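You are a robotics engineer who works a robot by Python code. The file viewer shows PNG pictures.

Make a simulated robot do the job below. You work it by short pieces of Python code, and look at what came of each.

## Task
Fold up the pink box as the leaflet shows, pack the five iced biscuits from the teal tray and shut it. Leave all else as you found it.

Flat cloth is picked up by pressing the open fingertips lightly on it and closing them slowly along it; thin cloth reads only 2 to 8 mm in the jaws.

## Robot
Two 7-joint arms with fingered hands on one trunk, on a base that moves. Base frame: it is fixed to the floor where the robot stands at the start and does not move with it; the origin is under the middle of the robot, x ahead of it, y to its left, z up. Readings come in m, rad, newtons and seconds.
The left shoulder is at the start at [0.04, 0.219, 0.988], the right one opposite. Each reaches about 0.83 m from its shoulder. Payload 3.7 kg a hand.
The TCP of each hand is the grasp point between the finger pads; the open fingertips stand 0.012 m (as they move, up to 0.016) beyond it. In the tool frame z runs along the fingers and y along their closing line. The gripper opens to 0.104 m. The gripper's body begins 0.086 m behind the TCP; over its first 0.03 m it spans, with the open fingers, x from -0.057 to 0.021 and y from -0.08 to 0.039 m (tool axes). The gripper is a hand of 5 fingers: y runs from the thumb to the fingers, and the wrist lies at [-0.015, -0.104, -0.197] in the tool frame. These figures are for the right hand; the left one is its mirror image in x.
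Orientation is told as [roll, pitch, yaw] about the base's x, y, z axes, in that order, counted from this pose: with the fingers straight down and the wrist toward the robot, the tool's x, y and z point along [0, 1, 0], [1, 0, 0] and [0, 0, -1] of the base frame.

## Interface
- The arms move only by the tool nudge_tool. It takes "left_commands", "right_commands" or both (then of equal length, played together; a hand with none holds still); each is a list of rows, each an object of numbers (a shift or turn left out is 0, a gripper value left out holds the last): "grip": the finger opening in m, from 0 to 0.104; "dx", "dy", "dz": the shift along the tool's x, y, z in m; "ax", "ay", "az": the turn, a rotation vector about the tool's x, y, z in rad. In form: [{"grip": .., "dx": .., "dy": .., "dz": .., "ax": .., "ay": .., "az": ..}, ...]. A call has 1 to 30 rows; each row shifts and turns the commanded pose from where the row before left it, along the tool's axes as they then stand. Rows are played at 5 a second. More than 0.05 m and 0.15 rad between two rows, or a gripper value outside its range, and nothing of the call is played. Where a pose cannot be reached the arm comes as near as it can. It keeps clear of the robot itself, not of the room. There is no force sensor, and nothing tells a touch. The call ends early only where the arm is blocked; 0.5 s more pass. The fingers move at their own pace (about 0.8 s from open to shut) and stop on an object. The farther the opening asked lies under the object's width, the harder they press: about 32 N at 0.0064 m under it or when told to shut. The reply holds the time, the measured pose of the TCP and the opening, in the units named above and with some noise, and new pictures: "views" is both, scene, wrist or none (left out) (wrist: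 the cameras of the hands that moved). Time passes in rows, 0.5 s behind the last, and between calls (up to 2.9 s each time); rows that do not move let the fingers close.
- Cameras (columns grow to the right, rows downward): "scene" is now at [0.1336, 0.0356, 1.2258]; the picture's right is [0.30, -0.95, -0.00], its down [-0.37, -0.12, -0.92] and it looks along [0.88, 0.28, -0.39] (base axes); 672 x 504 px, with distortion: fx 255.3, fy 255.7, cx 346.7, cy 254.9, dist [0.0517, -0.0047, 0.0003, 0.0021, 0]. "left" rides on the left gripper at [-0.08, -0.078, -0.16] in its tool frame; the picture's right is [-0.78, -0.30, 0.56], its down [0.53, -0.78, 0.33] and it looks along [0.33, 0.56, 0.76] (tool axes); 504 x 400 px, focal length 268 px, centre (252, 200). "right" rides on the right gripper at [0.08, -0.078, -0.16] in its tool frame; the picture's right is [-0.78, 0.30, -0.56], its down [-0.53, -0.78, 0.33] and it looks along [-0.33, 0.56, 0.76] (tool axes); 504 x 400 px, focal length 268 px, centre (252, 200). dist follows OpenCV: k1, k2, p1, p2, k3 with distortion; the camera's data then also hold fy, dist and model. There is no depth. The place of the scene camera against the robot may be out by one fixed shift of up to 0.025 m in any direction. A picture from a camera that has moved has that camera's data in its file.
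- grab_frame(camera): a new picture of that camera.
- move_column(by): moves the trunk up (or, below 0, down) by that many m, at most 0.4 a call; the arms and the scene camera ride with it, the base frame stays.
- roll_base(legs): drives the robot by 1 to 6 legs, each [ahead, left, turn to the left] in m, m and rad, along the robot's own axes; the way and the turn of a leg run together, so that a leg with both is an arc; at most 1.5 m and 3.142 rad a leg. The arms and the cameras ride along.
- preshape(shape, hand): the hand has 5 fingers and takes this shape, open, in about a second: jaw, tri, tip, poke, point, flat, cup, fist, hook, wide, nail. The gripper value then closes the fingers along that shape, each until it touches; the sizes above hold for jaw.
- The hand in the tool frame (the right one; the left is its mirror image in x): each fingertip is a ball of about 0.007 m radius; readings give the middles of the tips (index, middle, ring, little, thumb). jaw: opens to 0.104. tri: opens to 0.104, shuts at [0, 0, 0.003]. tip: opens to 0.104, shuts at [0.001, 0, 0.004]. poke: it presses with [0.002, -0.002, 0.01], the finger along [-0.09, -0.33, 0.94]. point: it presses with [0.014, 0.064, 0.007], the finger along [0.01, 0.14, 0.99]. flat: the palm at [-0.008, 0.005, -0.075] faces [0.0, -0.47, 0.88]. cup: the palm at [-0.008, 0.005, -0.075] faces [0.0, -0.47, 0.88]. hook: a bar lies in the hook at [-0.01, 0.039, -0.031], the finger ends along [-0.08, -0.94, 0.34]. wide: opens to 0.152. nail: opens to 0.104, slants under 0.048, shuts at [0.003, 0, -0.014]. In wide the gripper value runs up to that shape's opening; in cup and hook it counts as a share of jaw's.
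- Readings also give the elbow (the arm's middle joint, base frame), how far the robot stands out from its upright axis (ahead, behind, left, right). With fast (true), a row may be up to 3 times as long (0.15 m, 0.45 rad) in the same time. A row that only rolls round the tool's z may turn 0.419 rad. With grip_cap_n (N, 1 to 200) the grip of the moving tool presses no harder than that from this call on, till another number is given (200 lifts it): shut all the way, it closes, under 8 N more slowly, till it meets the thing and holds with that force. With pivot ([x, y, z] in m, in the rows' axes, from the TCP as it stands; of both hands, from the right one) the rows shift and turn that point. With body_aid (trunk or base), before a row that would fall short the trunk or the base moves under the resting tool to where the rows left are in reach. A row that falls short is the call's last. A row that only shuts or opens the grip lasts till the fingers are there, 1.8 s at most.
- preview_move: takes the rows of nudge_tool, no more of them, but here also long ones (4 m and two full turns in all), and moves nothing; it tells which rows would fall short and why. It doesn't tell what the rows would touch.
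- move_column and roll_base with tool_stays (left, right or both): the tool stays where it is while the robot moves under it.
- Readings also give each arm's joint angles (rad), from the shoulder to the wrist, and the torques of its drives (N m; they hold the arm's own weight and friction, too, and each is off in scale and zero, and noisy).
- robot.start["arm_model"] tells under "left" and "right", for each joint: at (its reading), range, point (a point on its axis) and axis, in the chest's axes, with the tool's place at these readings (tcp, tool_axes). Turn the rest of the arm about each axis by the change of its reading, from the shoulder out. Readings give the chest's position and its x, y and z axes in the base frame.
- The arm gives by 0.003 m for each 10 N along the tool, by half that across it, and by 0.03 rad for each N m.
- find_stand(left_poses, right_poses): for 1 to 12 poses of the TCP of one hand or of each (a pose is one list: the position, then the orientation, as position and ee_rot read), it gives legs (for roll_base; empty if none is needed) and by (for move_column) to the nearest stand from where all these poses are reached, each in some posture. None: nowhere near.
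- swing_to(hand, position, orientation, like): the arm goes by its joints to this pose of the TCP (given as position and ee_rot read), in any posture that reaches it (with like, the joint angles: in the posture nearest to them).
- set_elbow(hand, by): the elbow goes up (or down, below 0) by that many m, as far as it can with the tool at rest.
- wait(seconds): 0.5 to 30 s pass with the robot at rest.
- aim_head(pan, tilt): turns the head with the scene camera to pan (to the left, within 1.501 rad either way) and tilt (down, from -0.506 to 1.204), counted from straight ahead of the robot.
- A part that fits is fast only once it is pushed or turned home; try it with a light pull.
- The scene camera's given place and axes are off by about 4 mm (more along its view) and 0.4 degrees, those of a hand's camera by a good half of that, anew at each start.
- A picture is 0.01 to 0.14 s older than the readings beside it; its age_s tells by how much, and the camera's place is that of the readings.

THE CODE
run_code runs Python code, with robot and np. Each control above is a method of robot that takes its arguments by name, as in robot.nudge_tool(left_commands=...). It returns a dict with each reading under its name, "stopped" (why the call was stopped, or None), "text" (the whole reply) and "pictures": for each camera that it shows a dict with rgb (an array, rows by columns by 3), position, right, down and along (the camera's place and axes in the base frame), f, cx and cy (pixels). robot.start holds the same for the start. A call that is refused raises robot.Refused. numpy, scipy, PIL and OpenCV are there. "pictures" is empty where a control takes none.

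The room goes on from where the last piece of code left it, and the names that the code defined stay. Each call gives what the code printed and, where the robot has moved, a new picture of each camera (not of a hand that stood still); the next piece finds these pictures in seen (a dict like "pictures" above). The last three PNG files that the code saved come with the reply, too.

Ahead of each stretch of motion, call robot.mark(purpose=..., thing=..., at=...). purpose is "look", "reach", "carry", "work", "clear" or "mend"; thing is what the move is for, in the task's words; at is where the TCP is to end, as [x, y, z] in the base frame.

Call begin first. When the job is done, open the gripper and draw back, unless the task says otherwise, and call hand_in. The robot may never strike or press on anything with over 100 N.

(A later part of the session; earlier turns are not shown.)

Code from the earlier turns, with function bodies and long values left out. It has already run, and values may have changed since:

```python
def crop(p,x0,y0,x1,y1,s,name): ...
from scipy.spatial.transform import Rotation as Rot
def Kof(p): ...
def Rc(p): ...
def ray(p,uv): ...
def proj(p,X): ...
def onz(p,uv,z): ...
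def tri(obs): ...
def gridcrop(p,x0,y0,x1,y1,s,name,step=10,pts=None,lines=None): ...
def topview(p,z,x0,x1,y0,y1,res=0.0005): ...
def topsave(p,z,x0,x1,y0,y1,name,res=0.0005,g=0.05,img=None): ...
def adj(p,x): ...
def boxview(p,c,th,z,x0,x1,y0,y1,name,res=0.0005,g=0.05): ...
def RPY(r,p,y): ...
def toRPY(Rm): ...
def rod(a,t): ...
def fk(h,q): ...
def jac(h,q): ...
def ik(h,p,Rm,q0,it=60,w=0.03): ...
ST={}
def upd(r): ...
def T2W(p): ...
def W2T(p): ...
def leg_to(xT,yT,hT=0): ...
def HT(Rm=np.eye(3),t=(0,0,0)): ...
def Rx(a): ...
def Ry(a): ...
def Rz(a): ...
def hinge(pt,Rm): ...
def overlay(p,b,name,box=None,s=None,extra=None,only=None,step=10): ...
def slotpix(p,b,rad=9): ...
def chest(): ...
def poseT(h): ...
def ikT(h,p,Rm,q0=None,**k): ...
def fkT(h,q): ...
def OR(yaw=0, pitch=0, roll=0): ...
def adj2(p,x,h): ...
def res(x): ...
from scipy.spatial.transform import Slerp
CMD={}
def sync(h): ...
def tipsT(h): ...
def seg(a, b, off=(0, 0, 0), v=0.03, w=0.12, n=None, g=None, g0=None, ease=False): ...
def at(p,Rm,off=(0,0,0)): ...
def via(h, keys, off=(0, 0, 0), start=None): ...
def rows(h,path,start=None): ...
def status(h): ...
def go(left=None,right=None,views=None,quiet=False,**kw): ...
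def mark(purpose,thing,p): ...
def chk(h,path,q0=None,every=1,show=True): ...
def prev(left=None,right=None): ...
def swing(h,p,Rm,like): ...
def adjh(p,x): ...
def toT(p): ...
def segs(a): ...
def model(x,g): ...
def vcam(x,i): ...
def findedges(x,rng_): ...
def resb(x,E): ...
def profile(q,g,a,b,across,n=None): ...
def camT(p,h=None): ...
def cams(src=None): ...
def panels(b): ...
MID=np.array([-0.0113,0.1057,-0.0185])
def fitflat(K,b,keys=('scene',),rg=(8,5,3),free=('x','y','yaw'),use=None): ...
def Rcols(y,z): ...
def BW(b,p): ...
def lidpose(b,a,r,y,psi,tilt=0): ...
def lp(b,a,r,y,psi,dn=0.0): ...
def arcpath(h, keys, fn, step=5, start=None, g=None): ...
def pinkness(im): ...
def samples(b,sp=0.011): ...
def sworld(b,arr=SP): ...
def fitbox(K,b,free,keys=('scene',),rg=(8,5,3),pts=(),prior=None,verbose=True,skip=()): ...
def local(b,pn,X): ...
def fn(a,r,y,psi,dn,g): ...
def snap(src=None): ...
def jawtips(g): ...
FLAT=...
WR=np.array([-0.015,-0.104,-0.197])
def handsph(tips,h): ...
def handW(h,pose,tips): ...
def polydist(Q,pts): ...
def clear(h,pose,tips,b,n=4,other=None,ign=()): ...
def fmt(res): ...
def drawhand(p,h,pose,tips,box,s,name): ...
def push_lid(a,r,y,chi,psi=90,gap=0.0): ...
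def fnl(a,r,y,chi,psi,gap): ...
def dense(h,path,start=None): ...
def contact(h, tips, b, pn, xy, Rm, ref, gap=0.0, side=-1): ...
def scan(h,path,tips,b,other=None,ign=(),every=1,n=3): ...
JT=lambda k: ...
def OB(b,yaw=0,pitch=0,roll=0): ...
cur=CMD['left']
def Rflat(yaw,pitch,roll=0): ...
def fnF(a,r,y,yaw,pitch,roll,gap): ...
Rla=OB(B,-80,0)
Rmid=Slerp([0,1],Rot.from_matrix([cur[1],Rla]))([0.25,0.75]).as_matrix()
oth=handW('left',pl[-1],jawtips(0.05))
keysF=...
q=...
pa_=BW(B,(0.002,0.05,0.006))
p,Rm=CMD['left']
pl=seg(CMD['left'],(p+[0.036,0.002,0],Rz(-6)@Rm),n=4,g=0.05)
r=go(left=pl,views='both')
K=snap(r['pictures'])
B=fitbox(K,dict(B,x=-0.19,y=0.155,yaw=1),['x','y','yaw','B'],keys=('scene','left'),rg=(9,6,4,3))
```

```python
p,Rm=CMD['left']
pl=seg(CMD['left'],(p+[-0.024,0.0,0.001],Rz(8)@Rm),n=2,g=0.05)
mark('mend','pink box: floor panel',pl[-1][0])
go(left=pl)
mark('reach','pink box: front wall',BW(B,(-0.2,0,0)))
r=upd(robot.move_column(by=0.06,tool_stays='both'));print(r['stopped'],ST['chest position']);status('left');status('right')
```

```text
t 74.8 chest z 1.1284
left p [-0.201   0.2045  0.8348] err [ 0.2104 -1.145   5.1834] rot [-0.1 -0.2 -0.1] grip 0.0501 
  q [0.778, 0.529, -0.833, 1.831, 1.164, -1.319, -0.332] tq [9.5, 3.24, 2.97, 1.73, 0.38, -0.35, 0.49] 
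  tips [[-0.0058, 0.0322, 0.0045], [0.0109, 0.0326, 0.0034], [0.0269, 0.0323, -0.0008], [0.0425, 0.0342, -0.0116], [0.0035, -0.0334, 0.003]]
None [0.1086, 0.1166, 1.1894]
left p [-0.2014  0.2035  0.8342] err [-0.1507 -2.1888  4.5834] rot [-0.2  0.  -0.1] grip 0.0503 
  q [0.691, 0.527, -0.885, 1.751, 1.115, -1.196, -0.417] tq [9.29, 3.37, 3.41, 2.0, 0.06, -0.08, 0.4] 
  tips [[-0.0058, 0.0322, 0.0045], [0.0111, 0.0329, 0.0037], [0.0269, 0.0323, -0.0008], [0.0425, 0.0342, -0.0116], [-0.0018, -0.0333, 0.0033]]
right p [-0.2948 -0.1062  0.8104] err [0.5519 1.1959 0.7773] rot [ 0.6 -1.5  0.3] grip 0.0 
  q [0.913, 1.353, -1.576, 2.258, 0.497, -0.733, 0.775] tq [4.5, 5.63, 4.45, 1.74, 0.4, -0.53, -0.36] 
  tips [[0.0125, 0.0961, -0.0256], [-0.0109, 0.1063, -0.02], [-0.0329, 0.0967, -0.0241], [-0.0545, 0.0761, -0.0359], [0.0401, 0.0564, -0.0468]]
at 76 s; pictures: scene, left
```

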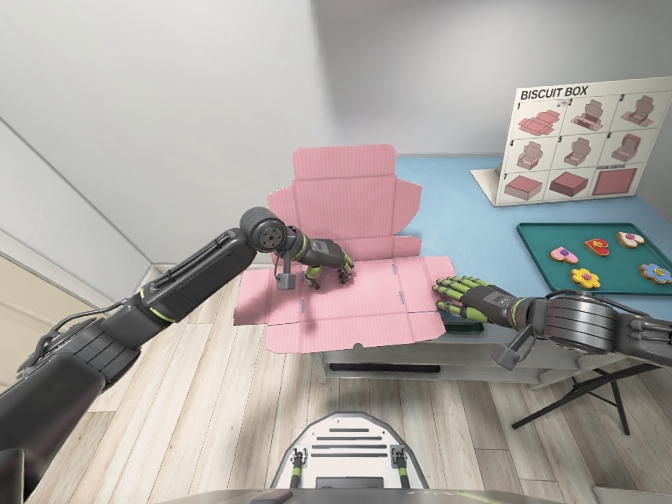

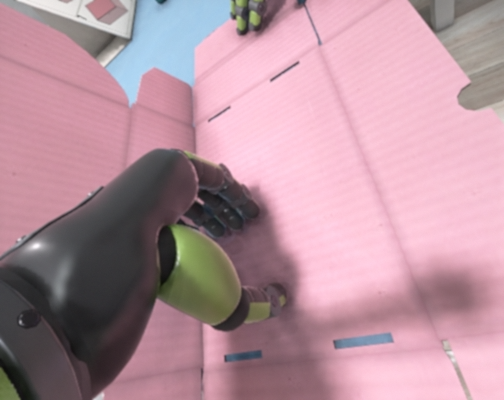

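```python
K=snap();B=fitbox(K,dict(B,B=78),['x','y','yaw','B'],keys=('scene','left'),rg=(7,4,3));print(local(B,'base',tipsT('left')))
oth=handW('left',poseT('left'),jawtips(0.05))
keysF=[(0,.048,.0,36,46,0,.006),(25,.05,.005,36,41,0,0),(55,.052,.01,36,33,0,0),(90,.052,.01,36,22,0,0),(115,.052,.01,36,8,0,0),(136,.052,.01,36,-6,0,0)]
p0=fnF(*keysF[0])
pr=via('right',[(BW(B,(-0.04,-0.222,0.028)),OR(33,8),dict(v=0.03)),(BW(B,(-0.135,-0.235,0.02)),Rflat(34,30),dict(v=0.03)),(BW(B,(-0.15,-0.225,-0.022)),Rflat(36,42),dict(v=0.02)),(BW(B,(-0.14,-0.12,-0.025)),Rflat(36,46),dict(v=0.035))],MID)
pr+=seg(pr[-1],p0,MID,v=0.035);nA=len(pr)
pf=arcpath('right',keysF,fnF,step=7);ang=np.concatenate([np.linspace(a[0],b[0],int(np.ceil((b[0]-a[0])/7))+1)[1:] for a,b in zip(keysF[:-1],keysF[1:])])
scan('right',pr,FLAT,B,oth,every=1,n=2);scan('right',pf,FLAT,[dict(B,F=a) for a in ang],oth,ign=[('tip[0-3]','F')],every=3)
chk('right',pr+pf,every=3);prev(right=dense('right',pr+pf))
```

```text
fit {'x': (-0.2095, 0.0002), 'y': (0.154, 0.0002), 'yaw': (5.5, 0.1), 'B': (71.7, 0.2)} {'scene': 138, 'left': 43} 0.48
[[0.0139 0.0158 0.0072]
 [0.0306 0.0186 0.008 ]
 [0.0459 0.0225 0.0125]
 [0.0616 0.0239 0.0232]
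 [0.0043 0.0807 0.0082]]
0 tip1/iR 6  tip0/iR 8
1 tip1/iR 21  tip0/iR 22
2 tip1/iR 19  tip0/table 20
3 tip1/table 18  tip1/iR 21
4 tip2/table 20  tip0/eFR 28
5 tip2/table 34  tip0/eFR 39
6 tip2/table 33  tip1/eFR 37
7 tip1/eFR 35  tip2/table 37
8 tip1/eFR 39  tip2/table 42
9 tip1/eFR 23  tip2/eFR 35
10 tip1/eFR 16  tip2/eFR 20
11 tip1/eFR 16  tip2/eFR 18
12 tip1/eFR 17  tip1/F 17
13 tip1/F 14  tip2/F 16
14 tip1/F 11  tip2/F 14
15 tip1/F 9  tip2/F 11
16 tip1/F 6  tip2/F 8
0 f1/F 8  f2/F 9  f3/F 18
3 f2/F 6  f1/F 7  f3/F 15
6 f2/F 8  f1/F 11  f3/F 16
9 f2/F 9  f1/F 15  f3/F 17
12 f2/F 10  f1/F 16  f3/F 18
15 f2/F 11  f1/F 17  f3/F 19
18 f2/F 12  f1/F 15  f3/F 22
20 f2/F 12  f1/F 13  f3/F 24
0 [-0.308 -0.113  0.814] [ 0.83  1.44 -1.56  2.26  0.42 -0.55  0.81] err 0.000 0.00 mg 0.25 [-0.56 -0.38  1.15]
3 [-0.357 -0.128  0.795] [ 0.48  1.58 -1.58  2.16 -1.46 -0.35  2.44] err 0.000 0.00 mg 0.35 [-0.6  -0.38  1.17]
6 [-0.393 -0.131  0.754] [ 0.31  1.43 -1.68  1.87 -2.05 -0.83  2.85] err 0.000 0.00 mg 0.16 [-0.59 -0.38  1.13]
9 [-0.393 -0.093  0.714] [ 0.38  1.18 -1.86  1.65 -2.04 -1.08  2.8 ] err 0.000 0.00 mg 0.20 [-0.56 -0.35  1.06]
12 [-0.39  -0.01   0.709] [ 0.34  1.02 -1.83  1.69 -1.94 -1.04  2.6 ] err 0.000 0.00 mg 0.40 [-0.55 -0.33  1.02]
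15 [-0.387  0.08   0.717] [ 0.27  0.85 -1.71  1.77 -1.78 -0.91  2.33] err 0.000 0.00 mg 0.67 [-0.55 -0.29  0.97]
18 [-0.391  0.11   0.736] [ 0.19  0.83 -1.6   1.89 -1.65 -0.8   2.12] err 0.000 0.00 mg 0.62 [-0.56 -0.29  0.97]
21 [-0.394  0.11   0.758] [ 0.13  0.88 -1.5   2.04 -1.46 -0.7   1.9 ] err 0.000 0.00 mg 0.47 [-0.57 -0.3   0.97]
24 [-0.394  0.109  0.778] [ 0.11  0.91 -1.43  2.18 -1.18 -0.66  1.62] err 0.000 0.00 mg 0.33 [-0.58 -0.31  0.98]
27 [-0.388  0.106  0.799] [ 0.18  0.94 -1.42  2.31 -0.8  -0.72  1.33] err 0.000 0.00 mg 0.20 [-0.56 -0.31  0.99]
30 [-0.376  0.103  0.818] [ 0.31  0.94 -1.41  2.41 -0.43 -0.84  1.1 ] err 0.000 0.00 mg 0.11 [-0.54 -0.31  1.  ]
33 [-0.365  0.099  0.837] [ 0.5   0.88 -1.39  2.47  0.01 -1.07  0.91] err 0.000 0.00 mg 0.04 [-0.5 -0.3  1. ]
36 [-0.349  0.097  0.854] [ 0.72  0.76 -1.33  2.43  0.44 -1.33  0.82] err 0.000 0.00 mg 0.08 [-0.44 -0.27  1.01]
37 [-0.343  0.097  0.858] [ 0.8   0.71 -1.33  2.39  0.58 -1.4   0.82] err 0.000 0.00 mg 0.12 [-0.42 -0.26  1.02]
every row is in reach
right fingertips at the last pose, as now bent (base frame): [[0.409, 0.203, 0.873], [0.435, 0.2, 0.872], [0.447, 0.179, 0.872], [0.452, 0.147, 0.875], [0.36, 0.182, 0.876]]
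at 76 s; pictures: scene
```

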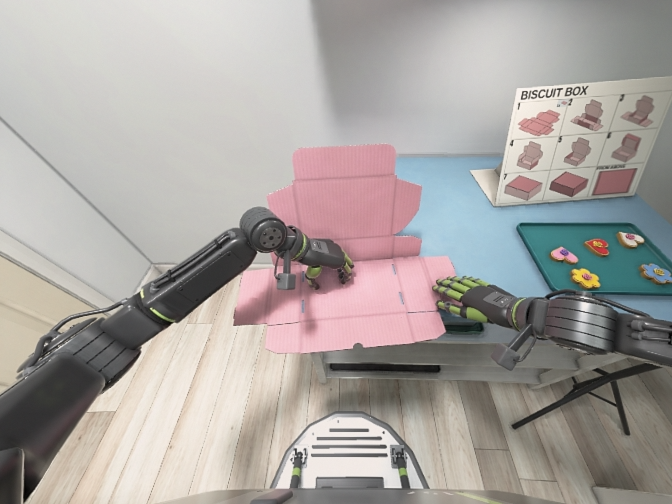

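```python
keysF=[(0,.048,-.01,28,44,0,.006),(25,.05,-.005,30,39,0,0),(55,.052,.0,33,32,0,0),(90,.052,.01,36,22,0,0),(115,.052,.01,36,8,0,0),(135,.052,.01,36,-6,0,0)]
p0=fnF(*keysF[0])
pr=via('right',[(BW(B,(-0.035,-0.222,0.024)),OR(18,4),dict(v=0.03)),(BW(B,(-0.13,-0.228,0.02)),Rflat(6,28),dict(v=0.03)),(BW(B,(-0.145,-0.215,-0.022)),Rflat(10,42),dict(v=0.02)),(BW(B,(-0.138,-0.12,-0.025)),Rflat(20,44),dict(v=0.035))],MID)
pr+=seg(pr[-1],p0,MID,v=0.035)
pf=arcpath('right',keysF,fnF,step=7)
scan('right',pr,FLAT,B,oth,every=2,n=2);chk('right',pr+pf,every=2);prev(right=dense('right',pr+pf))
```

```text
0 tip1/iR 0  tip0/iR 2
2 tip1/iR 17  tip1/table 18
4 tip1/table 16  tip1/iR 17
6 tip0/eFR 21  f0/eFR 31
8 tip0/eFR 22  tip1/eFR 25
10 tip1/eFR 17  tip0/eFR 25
12 tip1/eFR 17  tip1/F 17
14 tip1/F 11  tip2/F 13
16 tip1/F 6  tip2/F 8
0 [-0.306 -0.103  0.813] [ 0.84  1.37 -1.54  2.3   0.41 -0.75  0.91] err 0.000 0.00 mg 0.22 [-0.54 -0.37  1.13]
2 [-0.325 -0.092  0.821] [ 0.68  1.41 -1.48  2.4   0.11 -0.79  1.26] err 0.000 0.00 mg 0.12 [-0.56 -0.38  1.14]
4 [-0.366 -0.092  0.798] [ 0.33  1.42 -1.52  2.39 -0.69 -0.88  1.78] err 0.000 0.00 mg 0.12 [-0.58 -0.38  1.13]
6 [-0.402 -0.091  0.777] [ 0.06  1.31 -1.54  2.25 -1.24 -1.11  2.09] err 0.000 0.00 mg 0.26 [-0.6  -0.37  1.09]
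8 [-0.401 -0.085  0.736] [-0.03  1.16 -1.5   1.97 -1.52 -1.16  2.28] err 0.000 0.00 mg 0.54 [-0.61 -0.35  1.04]
10 [-0.399 -0.053  0.714] [-0.04  1.03 -1.49  1.82 -1.68 -1.16  2.35] err 0.000 0.00 mg 0.65 [-0.61 -0.33  1.01]
12 [-0.397  0.004  0.711] [ 0.    0.94 -1.5   1.8  -1.73 -1.07  2.3 ] err 0.000 0.00 mg 0.71 [-0.6  -0.31  0.99]
14 [-0.394  0.055  0.716] [ 0.03  0.85 -1.5   1.82 -1.7  -0.98  2.19] err 0.000 0.00 mg 0.69 [-0.6  -0.29  0.97]
16 [-0.391  0.106  0.721] [ 0.05  0.76 -1.49  1.83 -1.66 -0.88  2.08] err 0.000 0.00 mg 0.68 [-0.59 -0.27  0.95]
18 [-0.396  0.106  0.738] [ 0.02  0.81 -1.45  1.94 -1.57 -0.82  1.97] err 0.000 0.00 mg 0.57 [-0.6  -0.28  0.96]
20 [-0.398  0.105  0.755] [ 0.01  0.84 -1.41  2.04 -1.45 -0.77  1.84] err 0.000 0.00 mg 0.47 [-0.6  -0.29  0.96]
22 [-0.398  0.104  0.768] [-0.    0.88 -1.37  2.13 -1.31 -0.72  1.7 ] err 0.000 0.00 mg 0.38 [-0.6  -0.3   0.97]
24 [-0.396  0.102  0.78 ] [ 0.02  0.91 -1.35  2.21 -1.13 -0.7   1.55] err 0.000 0.00 mg 0.31 [-0.6  -0.3   0.98]
26 [-0.392  0.102  0.794] [ 0.07  0.93 -1.35  2.29 -0.91 -0.71  1.38] err 0.000 0.00 mg 0.23 [-0.59 -0.31  0.98]
28 [-0.385  0.102  0.807] [ 0.16  0.94 -1.36  2.36 -0.66 -0.76  1.2 ] err 0.000 0.00 mg 0.16 [-0.57 -0.31  0.99]
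30 [-0.376  0.103  0.818] [ 0.27  0.93 -1.37  2.41 -0.42 -0.82  1.06] err 0.000 0.00 mg 0.11 [-0.55 -0.31  0.99]
32 [-0.369  0.1    0.831] [ 0.4   0.9  -1.36  2.46 -0.12 -0.99  0.93] err 0.000 0.00 mg 0.05 [-0.52 -0.3   1.  ]
34 [-0.36   0.098  0.842] [ 0.53  0.84 -1.33  2.47  0.14 -1.15  0.85] err 0.000 0.00 mg 0.04 [-0.49 -0.29  1.  ]
36 [-0.35   0.097  0.854] [ 0.69  0.75 -1.3   2.44  0.44 -1.34  0.8 ] err 0.000 0.00 mg 0.08 [-0.44 -0.27  1.  ]
37 [-0.344  0.097  0.859] [ 0.78  0.71 -1.3   2.39  0.57 -1.41  0.8 ] err 0.000 0.00 mg 0.12 [-0.42 -0.26  1.01]
every row is in reach
right fingertips at the last pose, as now bent (base frame): [[0.411, 0.202, 0.873], [0.436, 0.197, 0.872], [0.448, 0.177, 0.872], [0.452, 0.144, 0.875], [0.361, 0.18, 0.877]]
at 76 s; pictures: scene
```

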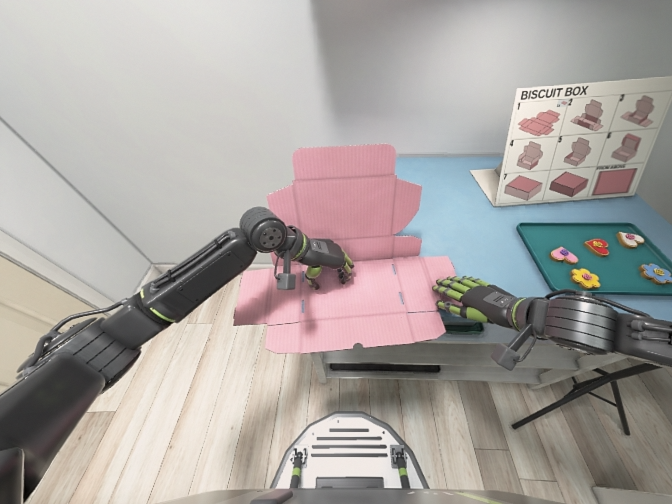

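```python
pr[0]=(pr[0][0]+[0,0,0.005],pr[0][1],None)
mark('reach','pink box: front wall',pr[-1][0])
r=go(right=dense('right',pr))
if not r['stopped']:
    mark('work','pink box: front wall',pf[-1][0])
    r=go(right=dense('right',pf),views='both')
```

```text
t 80.3 chest z 1.1896
right p [-0.3923  0.1055  0.7191] err [-0.951  -0.9666 -2.2783] rot [-0.2 -0.1 -0.1] grip 0.0 
  q [0.253, 0.749, -1.763, 1.826, -1.55, -1.056, 2.073] tq [3.31, 2.49, 3.62, 5.59, -0.86, -0.46, -0.34] 
  tips [[0.0125, 0.0961, -0.0256], [-0.0102, 0.1063, -0.0195], [-0.0329, 0.0967, -0.0241], [-0.0545, 0.0761, -0.0359], [0.0401, 0.0564, -0.0468]]
t 85.0 chest z 1.1895
right p [-0.3474  0.0981  0.8598] err [-3.1134  1.1653  0.9842] rot [ 0.2 -0.8  0.3] grip 0.0 
  q [1.082, 0.735, -1.639, 2.412, 0.564, -1.279, 1.028] tq [10.8, 0.68, 7.25, 2.01, -1.07, 0.39, -0.23] 
  tips [[0.0125, 0.0961, -0.0256], [-0.011, 0.1049, -0.0167], [-0.0331, 0.0979, -0.0255], [-0.0545, 0.0761, -0.0359], [0.0401, 0.0564, -0.0468]]
at 85 s; pictures: scene, right
```

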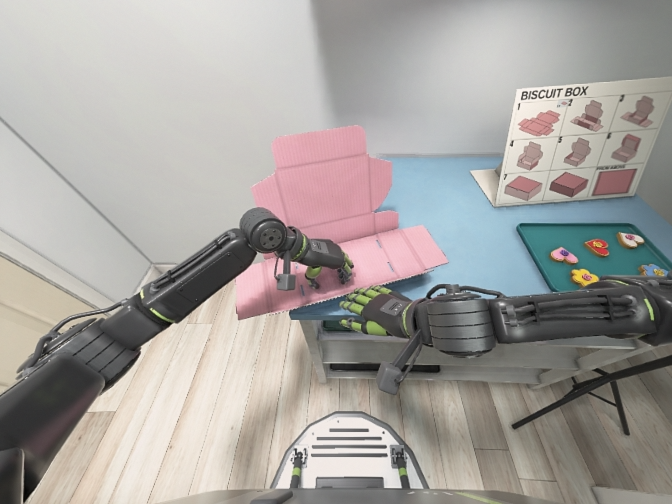

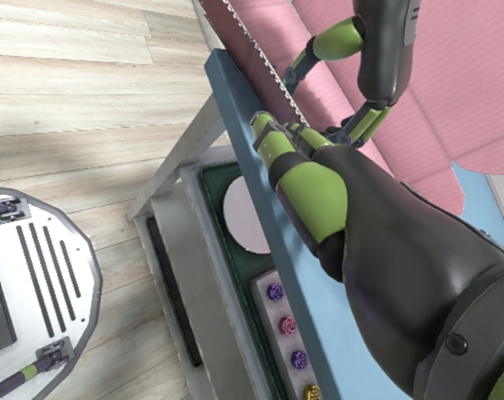

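```python
pics=dict(seen);pics['left']=robot.grab_frame(camera='left')['pictures']['left']
K=snap(pics);B=fitbox(K,dict(B,x=-0.17,y=0.15,yaw=17,F=72,B=70),['x','y','yaw','B','F'],keys=('scene','left','right'),rg=(14,10,7,4,3))
overlay(K['scene'],B,'a.png');overlay(K['left'],B,'b.png',box=(0,0,504,400),s=2);overlay(K['right'],B,'c.png',box=(0,0,504,400),s=2);print(local(B,'base',tipsT('left')));status('left')
```

```text
fit {'x': (-0.1459, 0.0003), 'y': (0.1728, 0.0003), 'yaw': (17.4, 0.1), 'B': (69.3, 0.3), 'F': (58.4, 0.3)} {'scene': 130, 'left': 65, 'right': 21} 0.49
[[-0.0499  0.0148  0.0084]
 [-0.0326  0.0159  0.0086]
 [-0.0175  0.0149  0.013 ]
 [-0.0019  0.0131  0.0237]
 [-0.0434  0.0799  0.0097]]
left p [-0.2025  0.2045  0.8347] err [-1.2447 -1.1973  5.0834] rot [-0.2  0.  -0.1] grip 0.0498 
  q [0.688, 0.527, -0.885, 1.751, 1.114, -1.192, -0.419] tq [8.96, 3.31, 3.5, 2.86, 0.37, 0.1, 0.44] 
  tips [[-0.0055, 0.0324, 0.0038], [0.0118, 0.0313, 0.0036], [0.0269, 0.0323, -0.0008], [0.0425, 0.0342, -0.0116], [0.0011, -0.0327, 0.0023]]
at 85 s; pictures: a.png, b.png, c.png
```

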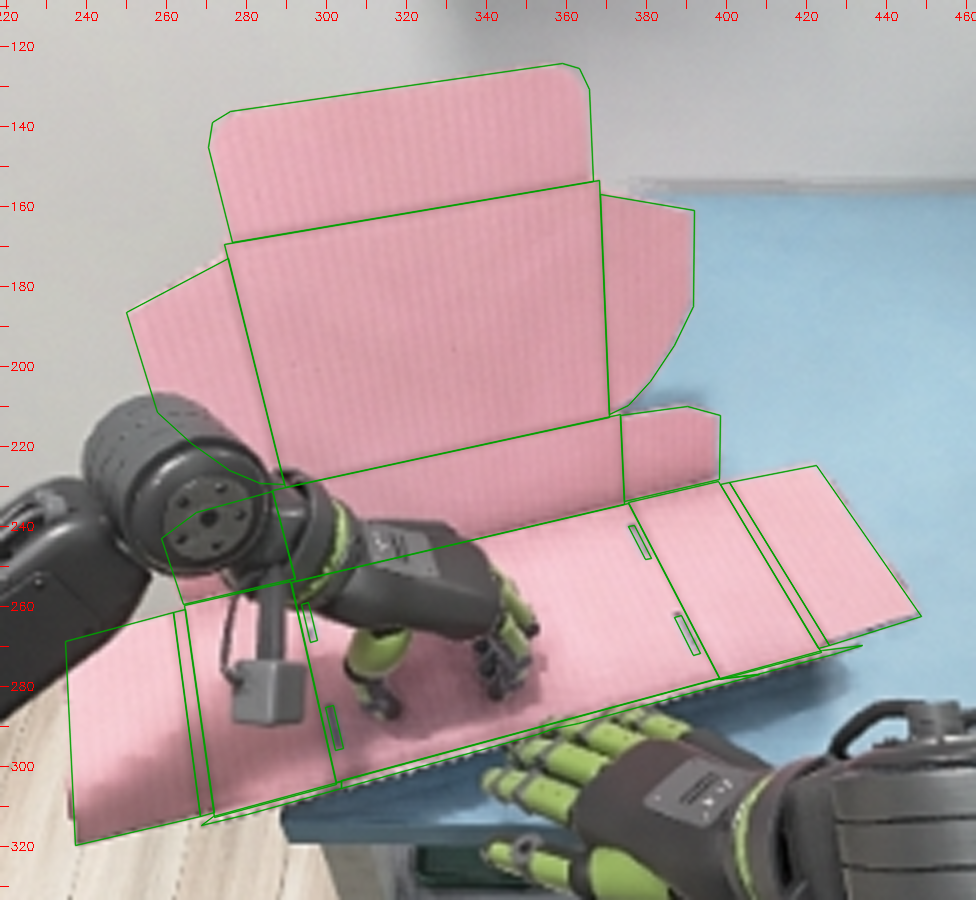

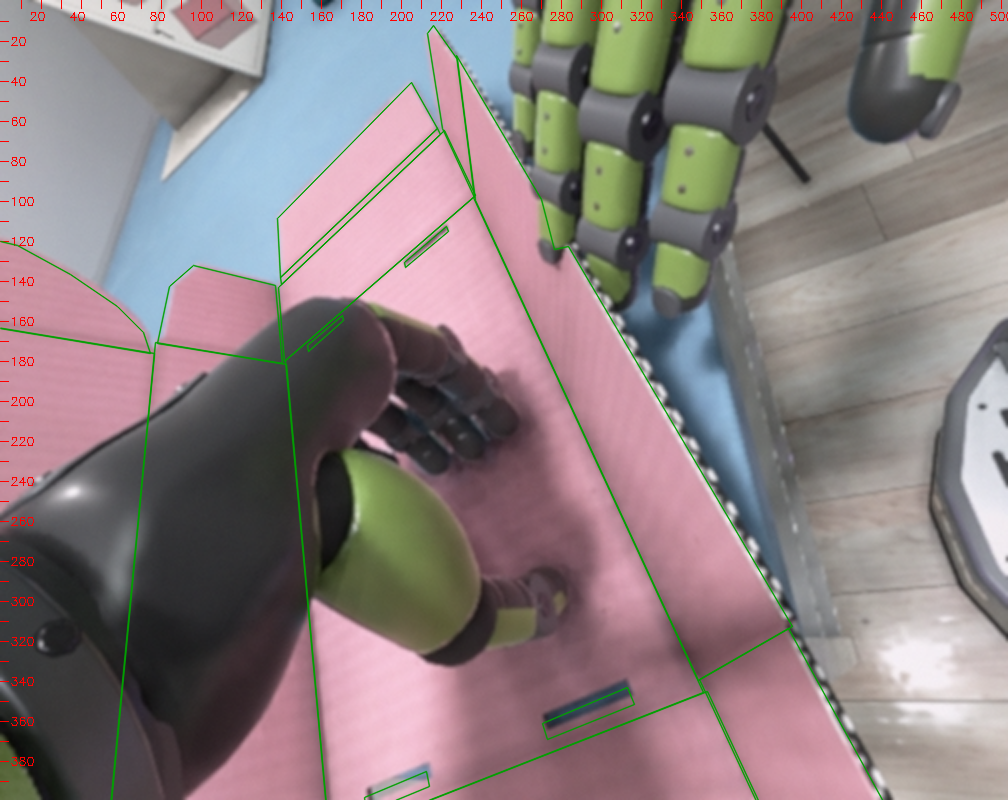

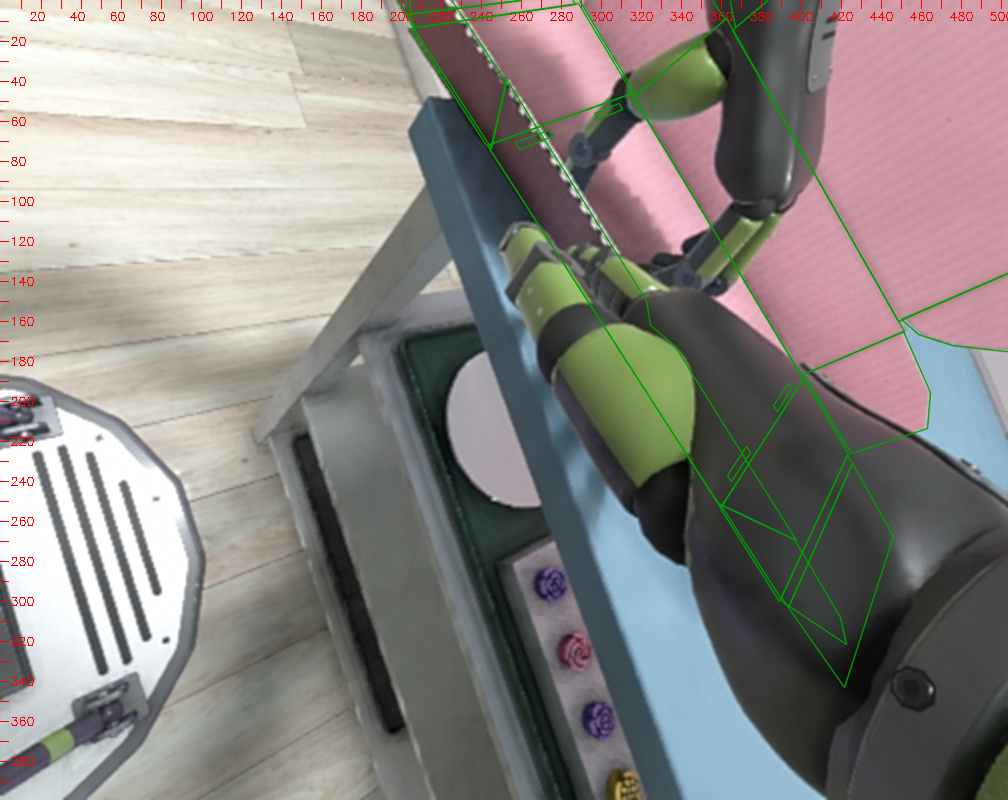

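```python
print(local(B,'F',tipsT('right')))
keysF=[(24,.046,.055,22,36,0,0.002),(55,.048,.055,22,30,0,0),(90,.05,.055,22,20,0,0),(115,.05,.055,22,7,0,0),(134,.05,.055,22,-6,0,0)]
p0=fnF(*keysF[0]);panels(B);nF=-panels.FR['F'][0][:3,2]
mid=(CMD['right'][0]+nF*0.022,Slerp([0,1],Rot.from_matrix([CMD['right'][1],p0[1]]))(0.15).as_matrix())
pr=seg(CMD['right'],mid,MID,n=2);pr+=seg(pr[-1],p0,MID,w=0.13)
for k in pr:print(local(B,'base',k[0]+FLAT[1:3]@k[1].T).ravel(),fmt(clear('right',k,FLAT,dict(B,F=25),1)))
Rla=OB(B,-88,0);pa_=BW(B,(0.006,0.042,0.0))
pl=[(*CMD['left'],0.05)]*(len(pr)-2)+via('left',[(CMD['left'][0]+[0.004,0,0.012],CMD['left'][1],dict(n=1,g=0.055)),(pa_+[0,0,0.018],Rla,dict(n=3,g=0.088,g0=0.055))])
print(fmt(clear('left',(pa_+[0,0,0.011],Rla),jawtips(.088),dict(B,F=135),4,ign=[('.*','base|table')])))
chk('left',pl,every=9);chk('right',pr,every=9)
mark('mend','pink box: floor panel',pa_)
go(left=pl,right=pr)
go(left=via('left',[(pa_+[0,0,0.002],Rla,dict(n=3,g=0.088))]));print(tipsT('left'))
```

```text
[[-0.1506  0.0411 -0.0179]
 [-0.1336  0.023  -0.0085]
 [-0.1399  0.0003 -0.0005]
 [-0.1558 -0.0277 -0.0026]
 [-0.1955  0.0509 -0.0439]]
[-0.1196  0.02    0.0436 -0.1176 -0.0033  0.0488] tip0/F 11
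[-0.1296  0.0194  0.0437 -0.1278 -0.004   0.0485] tip1/F 10
[-0.1282  0.0265  0.0368 -0.1271  0.0029  0.0406] tip1/F 4
[-0.1268  0.0336  0.0299 -0.1262  0.0099  0.0326] f1/F -2
[-0.1254  0.0408  0.023  -0.1252  0.0169  0.0246] f2/F -8
[-0.1241  0.0479  0.016  -0.1241  0.024   0.0165] tip2/F -3
[-0.1227  0.055   0.0091 -0.1229  0.0311  0.0084] tip3/table -4
tip4/sL 19  f0/F 20  thumb/F 20  thumb/sL 24
0 [-0.201  0.206  0.83 ] [ 0.69  0.53 -0.9   1.73  1.11 -1.18 -0.42] err 0.000 0.00 mg 0.78 [-0.42  0.52  0.98]
8 [-0.153  0.215  0.841] [ 0.83  0.51 -0.95  1.56  1.22 -1.14 -0.48] err 0.000 0.00 mg 0.87 [-0.39  0.51  1.01]
0 [-0.353  0.094  0.853] [ 1.02  0.78 -1.63  2.44  0.47 -1.25  1.03] err 0.000 0.00 mg 0.07 [-0.4  -0.27  1.06]
6 [-0.344  0.15   0.755] [ 0.2   0.73 -1.42  2.   -1.1  -0.66  1.61] err 0.000 0.00 mg 0.52 [-0.55 -0.26  0.95]
t 87.9 chest z 1.1892
left p [-0.1532  0.2152  0.8431] err [-0.3637  0.5362  2.4834] rot [-0.1  0.  -0.4] grip 0.0887 
  q [0.773, 0.478, -0.862, 1.574, 1.168, -1.204, -0.504] tq [12.62, 2.87, 5.55, 2.94, 0.41, 0.68, 0.33] 
  tips [[-0.0059, 0.0509, 0.0034], [0.0112, 0.0511, 0.0044], [0.0275, 0.0515, -0.0001], [0.0414, 0.0484, -0.0152], [-0.0002, -0.0516, 0.0036]]
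right p [-0.3464  0.1489  0.7523] err [-2.1251 -0.835  -2.3339] rot [-0.1 -0.   0.1] grip 0.0 
  q [0.396, 0.728, -1.665, 1.993, -1.108, -0.808, 1.724] tq [6.22, 2.35, 4.72, 5.85, -0.87, -0.09, -0.29] 
  tips [[0.0125, 0.0961, -0.0256], [-0.0098, 0.1064, -0.0205], [-0.0324, 0.0969, -0.0238], [-0.0539, 0.0755, -0.037], [0.0401, 0.0564, -0.0468]]
t 89.0 chest z 1.1893
left p [-0.154   0.2138  0.8331] err [-1.2091 -0.7999  8.4834] rot [-0.6 -0.4 -0.3] grip 0.0878 
  q [0.756, 0.475, -0.862, 1.559, 1.164, -1.173, -0.527] tq [7.46, 3.91, 1.58, 0.83, -0.29, -0.34, 0.33] 
  tips [[-0.0059, 0.0509, 0.0034], [0.0112, 0.0504, 0.0028], [0.0275, 0.0515, -0.0001], [0.0414, 0.0484, -0.0152], [0.0002, -0.0534, 0.003]]
[[-0.1428  0.1638  0.8303]
 [-0.1269  0.1699  0.8309]
 [-0.1111  0.1742  0.8339]
 [-0.0991  0.1818  0.849 ]
 [-0.1713  0.2643  0.8295]]
at 89 s; pictures: scene, right, left
```

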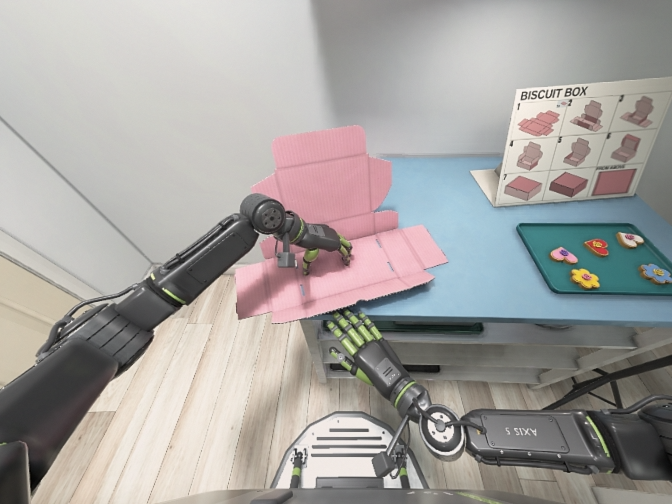

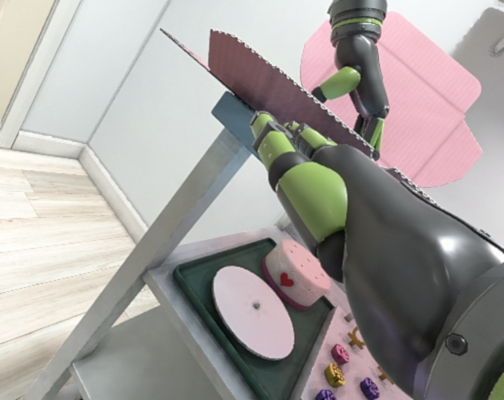

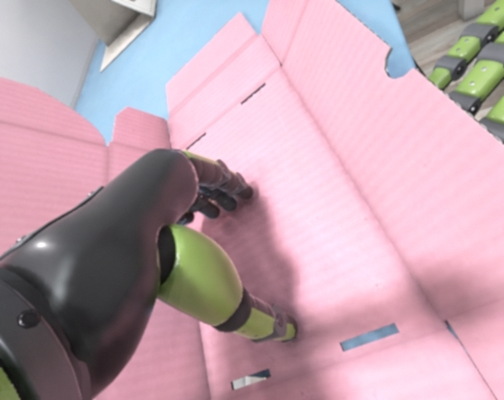

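```python
K=snap();B=fitbox(K,dict(B,F=35),['x','y','yaw','B','F'],keys=('scene','left','right'),rg=(12,7,4,3));print(local(B,'base',tipsT('left')),local(B,'F',tipsT('right')))
keysF=[(32,.048,.055,22,34,0,0.0),(55,.05,.055,22,30,0,0),(90,.052,.055,22,20,0,0),(115,.052,.055,22,7,0,0),(133,.052,.055,22,-6,0,0)]
pf=dense('right',[(*fnF(*keysF[0]),None)]+arcpath('right',keysF,fnF,step=7))
oth=handW('left',poseT('left'),jawtips(0.088));print(fmt(clear('right',pf[-1],FLAT,dict(B,F=133),3,oth,ign=[('tip[0-3]|f[0-3]','F')])))
chk('right',pf,every=5);prev(right=pf)
```

```text
fit {'x': (-0.1444, 0.0003), 'y': (0.173, 0.0002), 'yaw': (17.4, 0.1), 'B': (68.3, 0.1), 'F': (34.8, 0.5)} {'scene': 139, 'left': 56, 'right': 93} 0.66
[[-0.0012 -0.0093  0.0077]
 [ 0.0158 -0.0083  0.0083]
 [ 0.0322 -0.0088  0.0113]
 [ 0.0459 -0.0052  0.0264]
 [ 0.0017  0.0951  0.0068]] [[-0.1372  0.0732 -0.0348]
 [-0.1228  0.0568 -0.0224]
 [-0.1215  0.0322 -0.025 ]
 [-0.1319  0.0024 -0.0346]
 [-0.1762  0.082  -0.0693]]
tip2/other-f0 36  tip1/base 37  tip1/table 38
0 [-0.344  0.149  0.766] [ 0.4   0.75 -1.62  2.06 -0.97 -0.79  1.6 ] err 0.000 0.00 mg 0.45 [-0.51 -0.27  0.96]
5 [-0.336  0.148  0.797] [ 0.42  0.76 -1.51  2.2  -0.6  -0.84  1.28] err 0.000 0.00 mg 0.31 [-0.5  -0.27  0.97]
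10 [-0.318  0.15   0.827] [ 0.59  0.7  -1.44  2.29 -0.08 -1.05  1.01] err 0.000 0.00 mg 0.22 [-0.46 -0.25  0.98]
15 [-0.3    0.151  0.854] [ 0.85  0.54 -1.36  2.21  0.5  -1.36  0.87] err 0.000 0.00 mg 0.30 [-0.39 -0.21  1.01]
16 [-0.296  0.152  0.859] [ 0.92  0.51 -1.37  2.17  0.62 -1.41  0.86] err 0.000 0.00 mg 0.35 [-0.37 -0.2   1.02]
every row is in reach
right fingertips at the last pose, as now bent (base frame): [[0.496, 0.285, 0.872], [0.519, 0.28, 0.866], [0.531, 0.26, 0.871], [0.538, 0.23, 0.886], [0.451, 0.272, 0.898]]
at 89 s; pictures: scene
```

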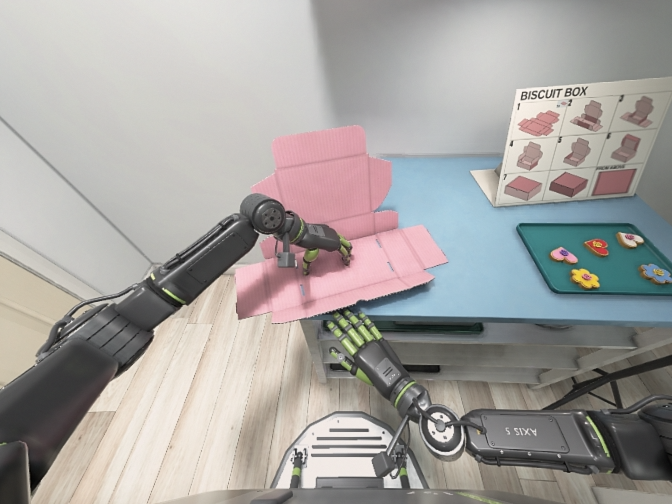

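```python
pl=[(CMD['left'][0]-[0,0,0.002],CMD['left'][1],0.088),(CMD['left'][0]-[0,0,0.004],CMD['left'][1],0.088)]
mark('work','pink box: front wall',pf[-1][0])
r=go(left=pl,right=pf,views='both')
K=snap(r['pictures']);B=fitbox(K,dict(B,F=125),['x','y','yaw','B','F'],keys=('scene','left','right'),rg=(12,7,4,3));print(local(B,'base',tipsT('left')),local(B,'F',tipsT('right')))
overlay(K['left'],B,'b.png',box=(0,0,504,400),s=2)
```

```text
t 92.9 chest z 1.1898
left p [-0.1528  0.2154  0.8337] err [-0.0005  0.7554 13.0834] rot [-0.8 -0.7 -0.1] grip 0.0867 
  q [0.756, 0.475, -0.862, 1.559, 1.161, -1.173, -0.525] tq [4.81, 2.39, -0.72, -0.84, -0.24, -0.42, 0.3] 
  tips [[-0.0059, 0.0509, 0.0034], [0.0108, 0.0506, 0.004], [0.0275, 0.0515, -0.0001], [0.0419, 0.0501, -0.0159], [-0.0009, -0.0521, 0.0037]]
right p [-0.2995  0.1538  0.8587] err [-3.6829  1.6967 -0.3975] rot [ 0.2 -0.4  0.4] grip 0.0 
  q [1.103, 0.525, -1.564, 2.183, 0.651, -1.306, 1.007] tq [13.37, 0.05, 8.3, 1.63, -1.08, 0.36, -0.22] 
  tips [[0.0125, 0.0961, -0.0256], [-0.011, 0.1078, -0.0209], [-0.0327, 0.0972, -0.0236], [-0.0548, 0.0761, -0.0364], [0.0401, 0.0564, -0.0468]]
fit {'x': (-0.1435, 0.0002), 'y': (0.1722, 0.0003), 'yaw': (17.7, 0.1), 'B': (70.0, 0.3), 'F': (128.5, 1.2)} {'scene': 129, 'left': 67, 'right': 50} 0.51
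[[-0.0001 -0.0071  0.0085]
 [ 0.0166 -0.0063  0.008 ]
 [ 0.0333 -0.0067  0.0123]
 [ 0.0475 -0.0046  0.0281]
 [ 0.0019  0.096   0.0065]] [[-0.1224  0.0786 -0.0259]
 [-0.1299  0.061  -0.0072]
 [-0.132   0.037  -0.0106]
 [-0.1374  0.0091 -0.0277]
 [-0.1139  0.09   -0.0767]]
at 93 s; pictures: scene, right, b.png
```

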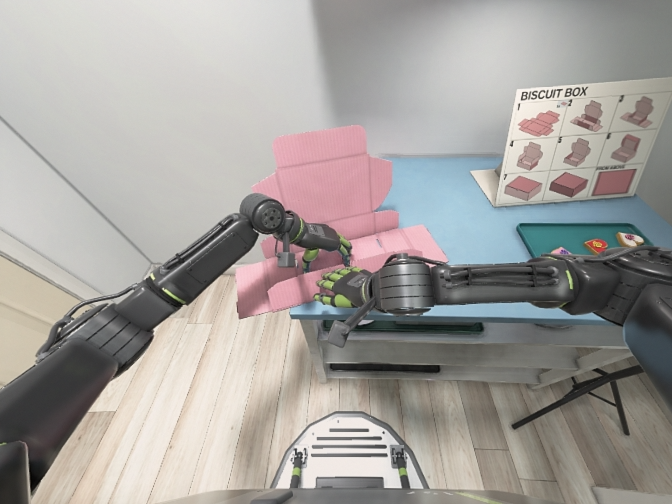

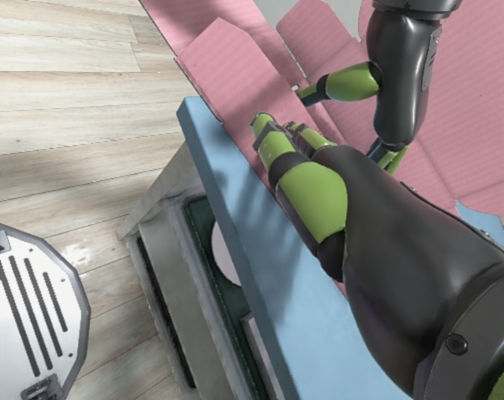

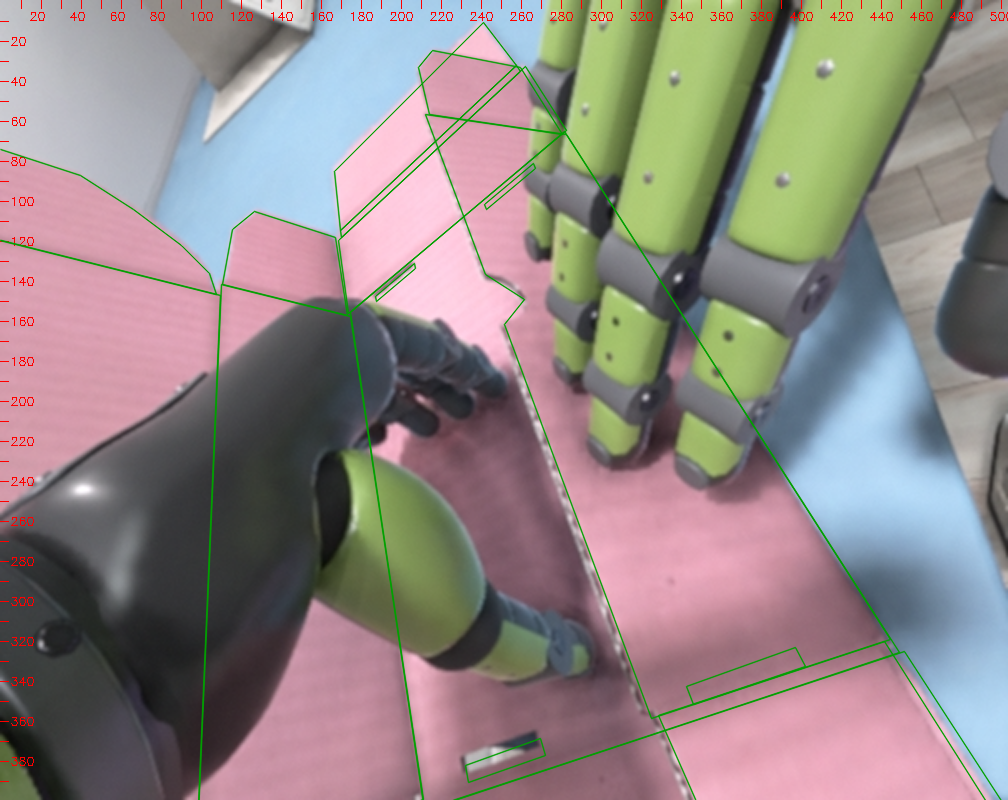

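```python
pf=[(*fnF(136,.052,.055,22,-7,0,0),None),(*fnF(140,.052,.055,22,-8,0,0),None)]
mark('work','pink box: front wall',pf[-1][0])
r=go(right=pf,views='wrist')
pics=dict(r['pictures']);pics['left']=robot.grab_frame(camera='left')['pictures']['left']
K=snap(pics);B=fitbox(K,dict(B,F=135),['F'],keys=('left','right'),rg=(7,4,3))
r=upd(robot.wait(seconds=5));status('right')
pr=arcpath('right',[(140,.052,.055,22,-8,0,0),(105,.052,.05,22,-4,0,0),(60,.056,.03,24,0,0,0.004)],fnF,step=12)
pr+=seg(pr[-1],(pr[-1][0]+Rz(B['yaw'])@[-0.005,-0.06,0.035],Rz(8)@pr[-1][1]),MID)
chk('right',pr,every=3)
mark('clear','pink box: front wall',pr[-1][0])
r=go(right=dense('right',pr),views='both')
pics=dict(r['pictures']);pics['left']=robot.grab_frame(camera='left')['pictures']['left']
K=snap(pics);B=fitbox(K,dict(B,F=85),['x','y','yaw','B','F'],keys=('scene','left','right'),rg=(12,7,4,3))
overlay(K['left'],B,'b.png',box=(0,0,504,400),s=2)
```

```text
t 94.0 chest z 1.1898
right p [-0.2945  0.154   0.859 ] err [-4.4802  2.0476  0.0524] rot [ 0.1 -0.5  0.7] grip 0.0 
  q [1.124, 0.51, -1.555, 2.143, 0.712, -1.306, 0.97] tq [13.47, 0.26, 8.14, 1.37, -0.92, 0.15, -0.24] 
  tips [[0.0125, 0.0961, -0.0256], [-0.0099, 0.1066, -0.0201], [-0.0327, 0.0972, -0.0236], [-0.0548, 0.0761, -0.0364], [0.0401, 0.0564, -0.0468]]
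fit {'F': (132.9, 1.5)} {'left': 63, 'right': 64} 0.54
right p [-0.2934  0.1527  0.8593] err [-3.4582  0.7648  0.3524] rot [ 0.2 -0.5  0.6] grip 0.0 
  q [1.122, 0.511, -1.555, 2.143, 0.707, -1.306, 0.972] tq [12.94, 0.64, 7.62, 1.3, -0.79, 0.09, -0.23] 
  tips [[0.0125, 0.0961, -0.0256], [-0.0109, 0.1064, -0.0204], [-0.0327, 0.0972, -0.0236], [-0.0548, 0.0761, -0.0364], [0.0401, 0.0564, -0.0468]]
0 [-0.298  0.148  0.863] [ 1.11  0.53 -1.55  2.18  0.69 -1.31  0.99] err 0.000 0.00 mg 0.34 [-0.35 -0.21  1.07]
3 [-0.325  0.129  0.863] [ 1.05  0.63 -1.57  2.33  0.55 -1.31  1.03] err 0.000 0.00 mg 0.19 [-0.37 -0.24  1.06]
6 [-0.352  0.103  0.844] [ 0.91  0.77 -1.59  2.42  0.37 -1.23  1.  ] err 0.000 0.00 mg 0.09 [-0.41 -0.27  1.04]
8 [-0.339  0.044  0.879] [ 1.04  1.06 -1.53  2.47  0.68 -0.98  0.69] err 0.000 0.00 mg 0.04 [-0.45 -0.33  1.1 ]
t 101.8 chest z 1.1912
right p [-0.3385  0.0446  0.8785] err [ 0.1037  0.5106 -0.8549] rot [-0.1 -0.2  0.1] grip 0.0 
  q [1.133, 1.054, -1.642, 2.475, 0.656, -0.953, 0.745] tq [9.56, 1.38, 7.06, 3.23, -0.39, 0.69, -0.33] 
  tips [[0.0125, 0.0961, -0.0256], [-0.0109, 0.1064, -0.0204], [-0.032, 0.0975, -0.0245], [-0.0548, 0.0761, -0.0364], [0.0401, 0.0564, -0.0468]]
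fit {'x': (-0.1448, 0.0002), 'y': (0.1722, 0.0003), 'yaw': (17.6, 0.1), 'B': (69.2, 0.3), 'F': (80.4, 0.2)} {'scene': 155, 'left': 63, 'right': 38} 0.45
at 102 s; pictures: scene, right, b.png
```

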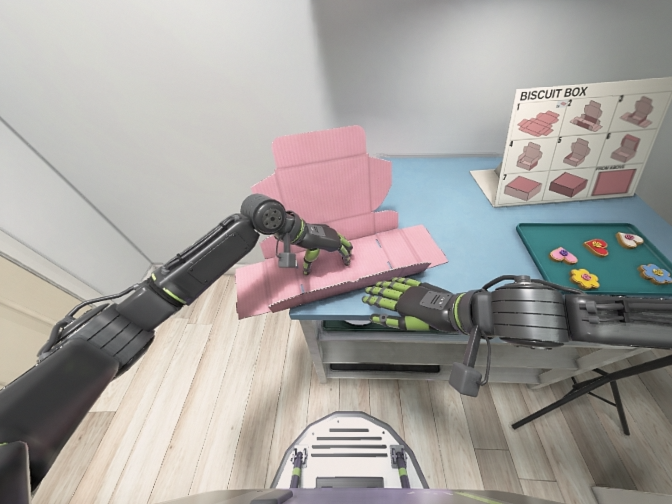

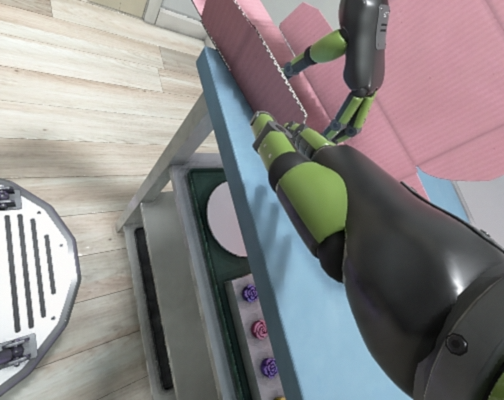

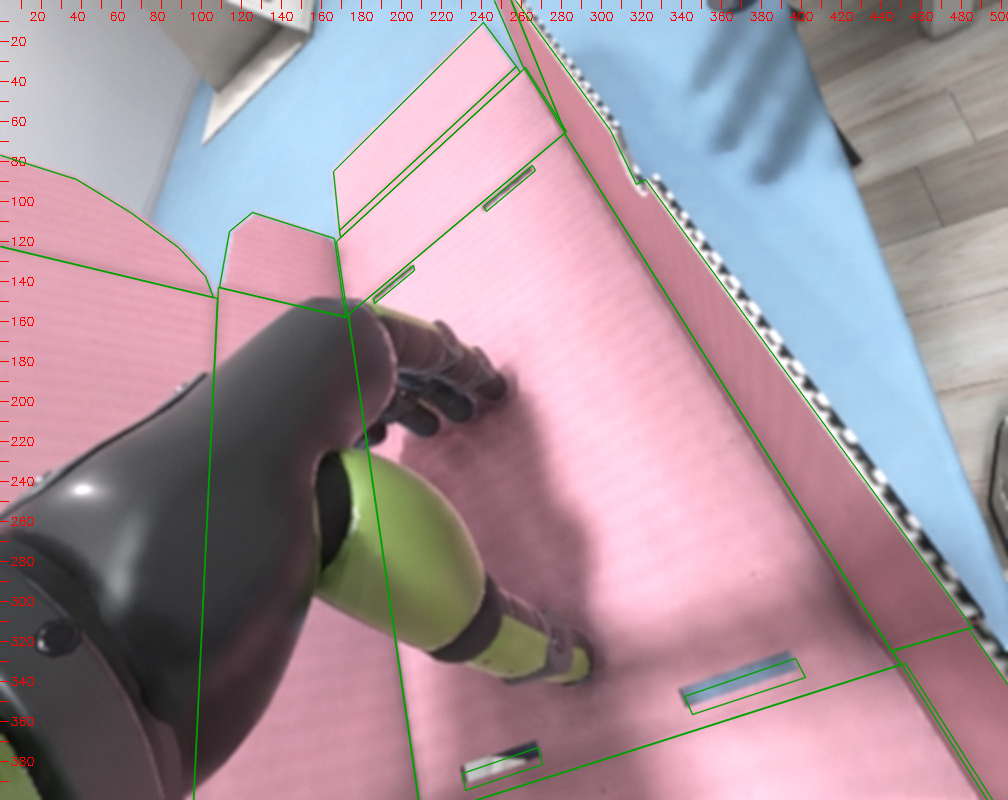

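```python
RM=np.array([-0.011,0.059,0.004]);J=jawtips(0.104)
def ear(h,b,pn,e,wall,s,u,yaw,pitch,roll=0,gap=0,tips=None,ref=None):
    sg=1 if pn[2]=='L' else -1;sx=-1 if pn[1]=='F' else 1;bb=dict(b,**{pn:e,pn[1]:wall})
    if ref is None: ref=RM*[-1 if h=='left' else 1,1,1]
    Rm=OB(b,yaw,pitch)@Rot.from_rotvec([0,np.radians(roll),0]).as_matrix()
    return contact(h,J if tips is None else tips,bb,pn,(sx*(.0764+u),sg*(.117+s)),Rm,ref,gap),bb
oth=handW('left',poseT('left'),jawtips(0.088));q=None
for pn,keys in(('eFR',[(0,84,.05,.028,35,0),(30,90,.05,.026,50,0),(60,90,.05,.024,70,0),(90,90,.05,.024,85,0),(120,90,.05,.024,100,0),(148,90,.05,.024,115,0)]),
               ('eBR',[(0,72,.055,.032,55,8),(30,88,.055,.026,58,8),(60,90,.052,.024,60,5),(90,90,.05,.024,60,0),(120,90,.05,.024,50,0),(148,90,.05,.024,40,0)])):
    for k in keys:
        b=dict(B,eFR=85 if pn=='eBR' else 0);ps,bb=ear('right',b,pn,*k);q,ep,er,mg,el=ikT('right',*ps,q)
        print(pn,k[0],q.round(2),round(ep,3),round(mg,2),'|',fmt(clear('right',ps,J,bb,1)),'|',fmt(clear('right',ps,J,bb,3,oth,ign=[('.*',pn)])))
```

```text
eFR 0 [ 1.14  1.2  -1.56  2.03  1.28 -0.65 -0.05] 0.0 0.48 | tip3/eFR 0 | tip1/table 20  tip2/sR 27  tip2/rR 29
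eFR 30 [ 1.1   1.04 -1.42  1.73  1.69 -0.81 -0.66] 0.0 0.78 | tip2/eFR 0 | tip1/sR 19  tip0/sR 20  tip1/table 20
eFR 60 [ 1.07  0.81 -1.25  1.39  1.83 -1.14 -1.15] 0.0 0.87 | tip2/eFR 0 | tip1/sR 17  tip0/sR 18  tip1/table 18
eFR 90 [ 1.11  0.61 -1.21  1.14  1.84 -1.35 -1.41] 0.0 0.65 | f1/eFR 0 | tip1/sR 17  tip0/sR 18  tip1/base 18
eFR 120 [ 1.19  0.45 -1.27  0.91  1.87 -1.51 -1.67] 0.0 0.5 | tip0/eFR 0 | tip1/base 17  tip0/base 18  tip1/table 18
eFR 148 [ 1.26  0.29 -1.38  0.72  1.91 -1.63 -1.92] 0.0 0.38 | tip0/eFR 0 | tip1/base 17  tip0/base 18  tip1/table 18
eBR 0 [ 1.24  0.17 -0.98  0.13  1.82 -1.21 -1.58] 0.001 0.1 | tip4/iR -6 | tip4/iR -6  tip4/table -4  thumb/iR 6
eBR 30 [ 1.03  0.49 -0.92  0.83  1.73 -1.21 -1.28] 0.0 0.79 | f0/eBR 0 | tip4/table 5  tip4/iR 8  thumb/iR 18
eBR 60 [ 0.97  0.58 -0.93  1.07  1.67 -1.2  -1.15] 0.0 0.8 | tip0/eBR 0 | tip4/iR 8  tip4/table 10  tip1/sR 17
eBR 90 [ 0.98  0.61 -1.    1.26  1.57 -1.18 -0.94] 0.0 0.82 | tip0/eBR 0 | tip0/eFR 11  f0/eFR 11  tip1/sR 17
eBR 120 [ 0.94  0.64 -1.05  1.46  1.4  -1.06 -0.57] 0.0 0.95 | tip0/eBR 0 | tip1/base 17  tip0/base 18  f0/eFR 18
eBR 148 [ 0.94  0.61 -1.1   1.56  1.2  -1.   -0.23] 0.0 0.96 | tip2/eBR 0 | tip3/B 11  f3/B 14  f3/lid 16
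at 102 s; pictures: none, as the robot has not moved
```

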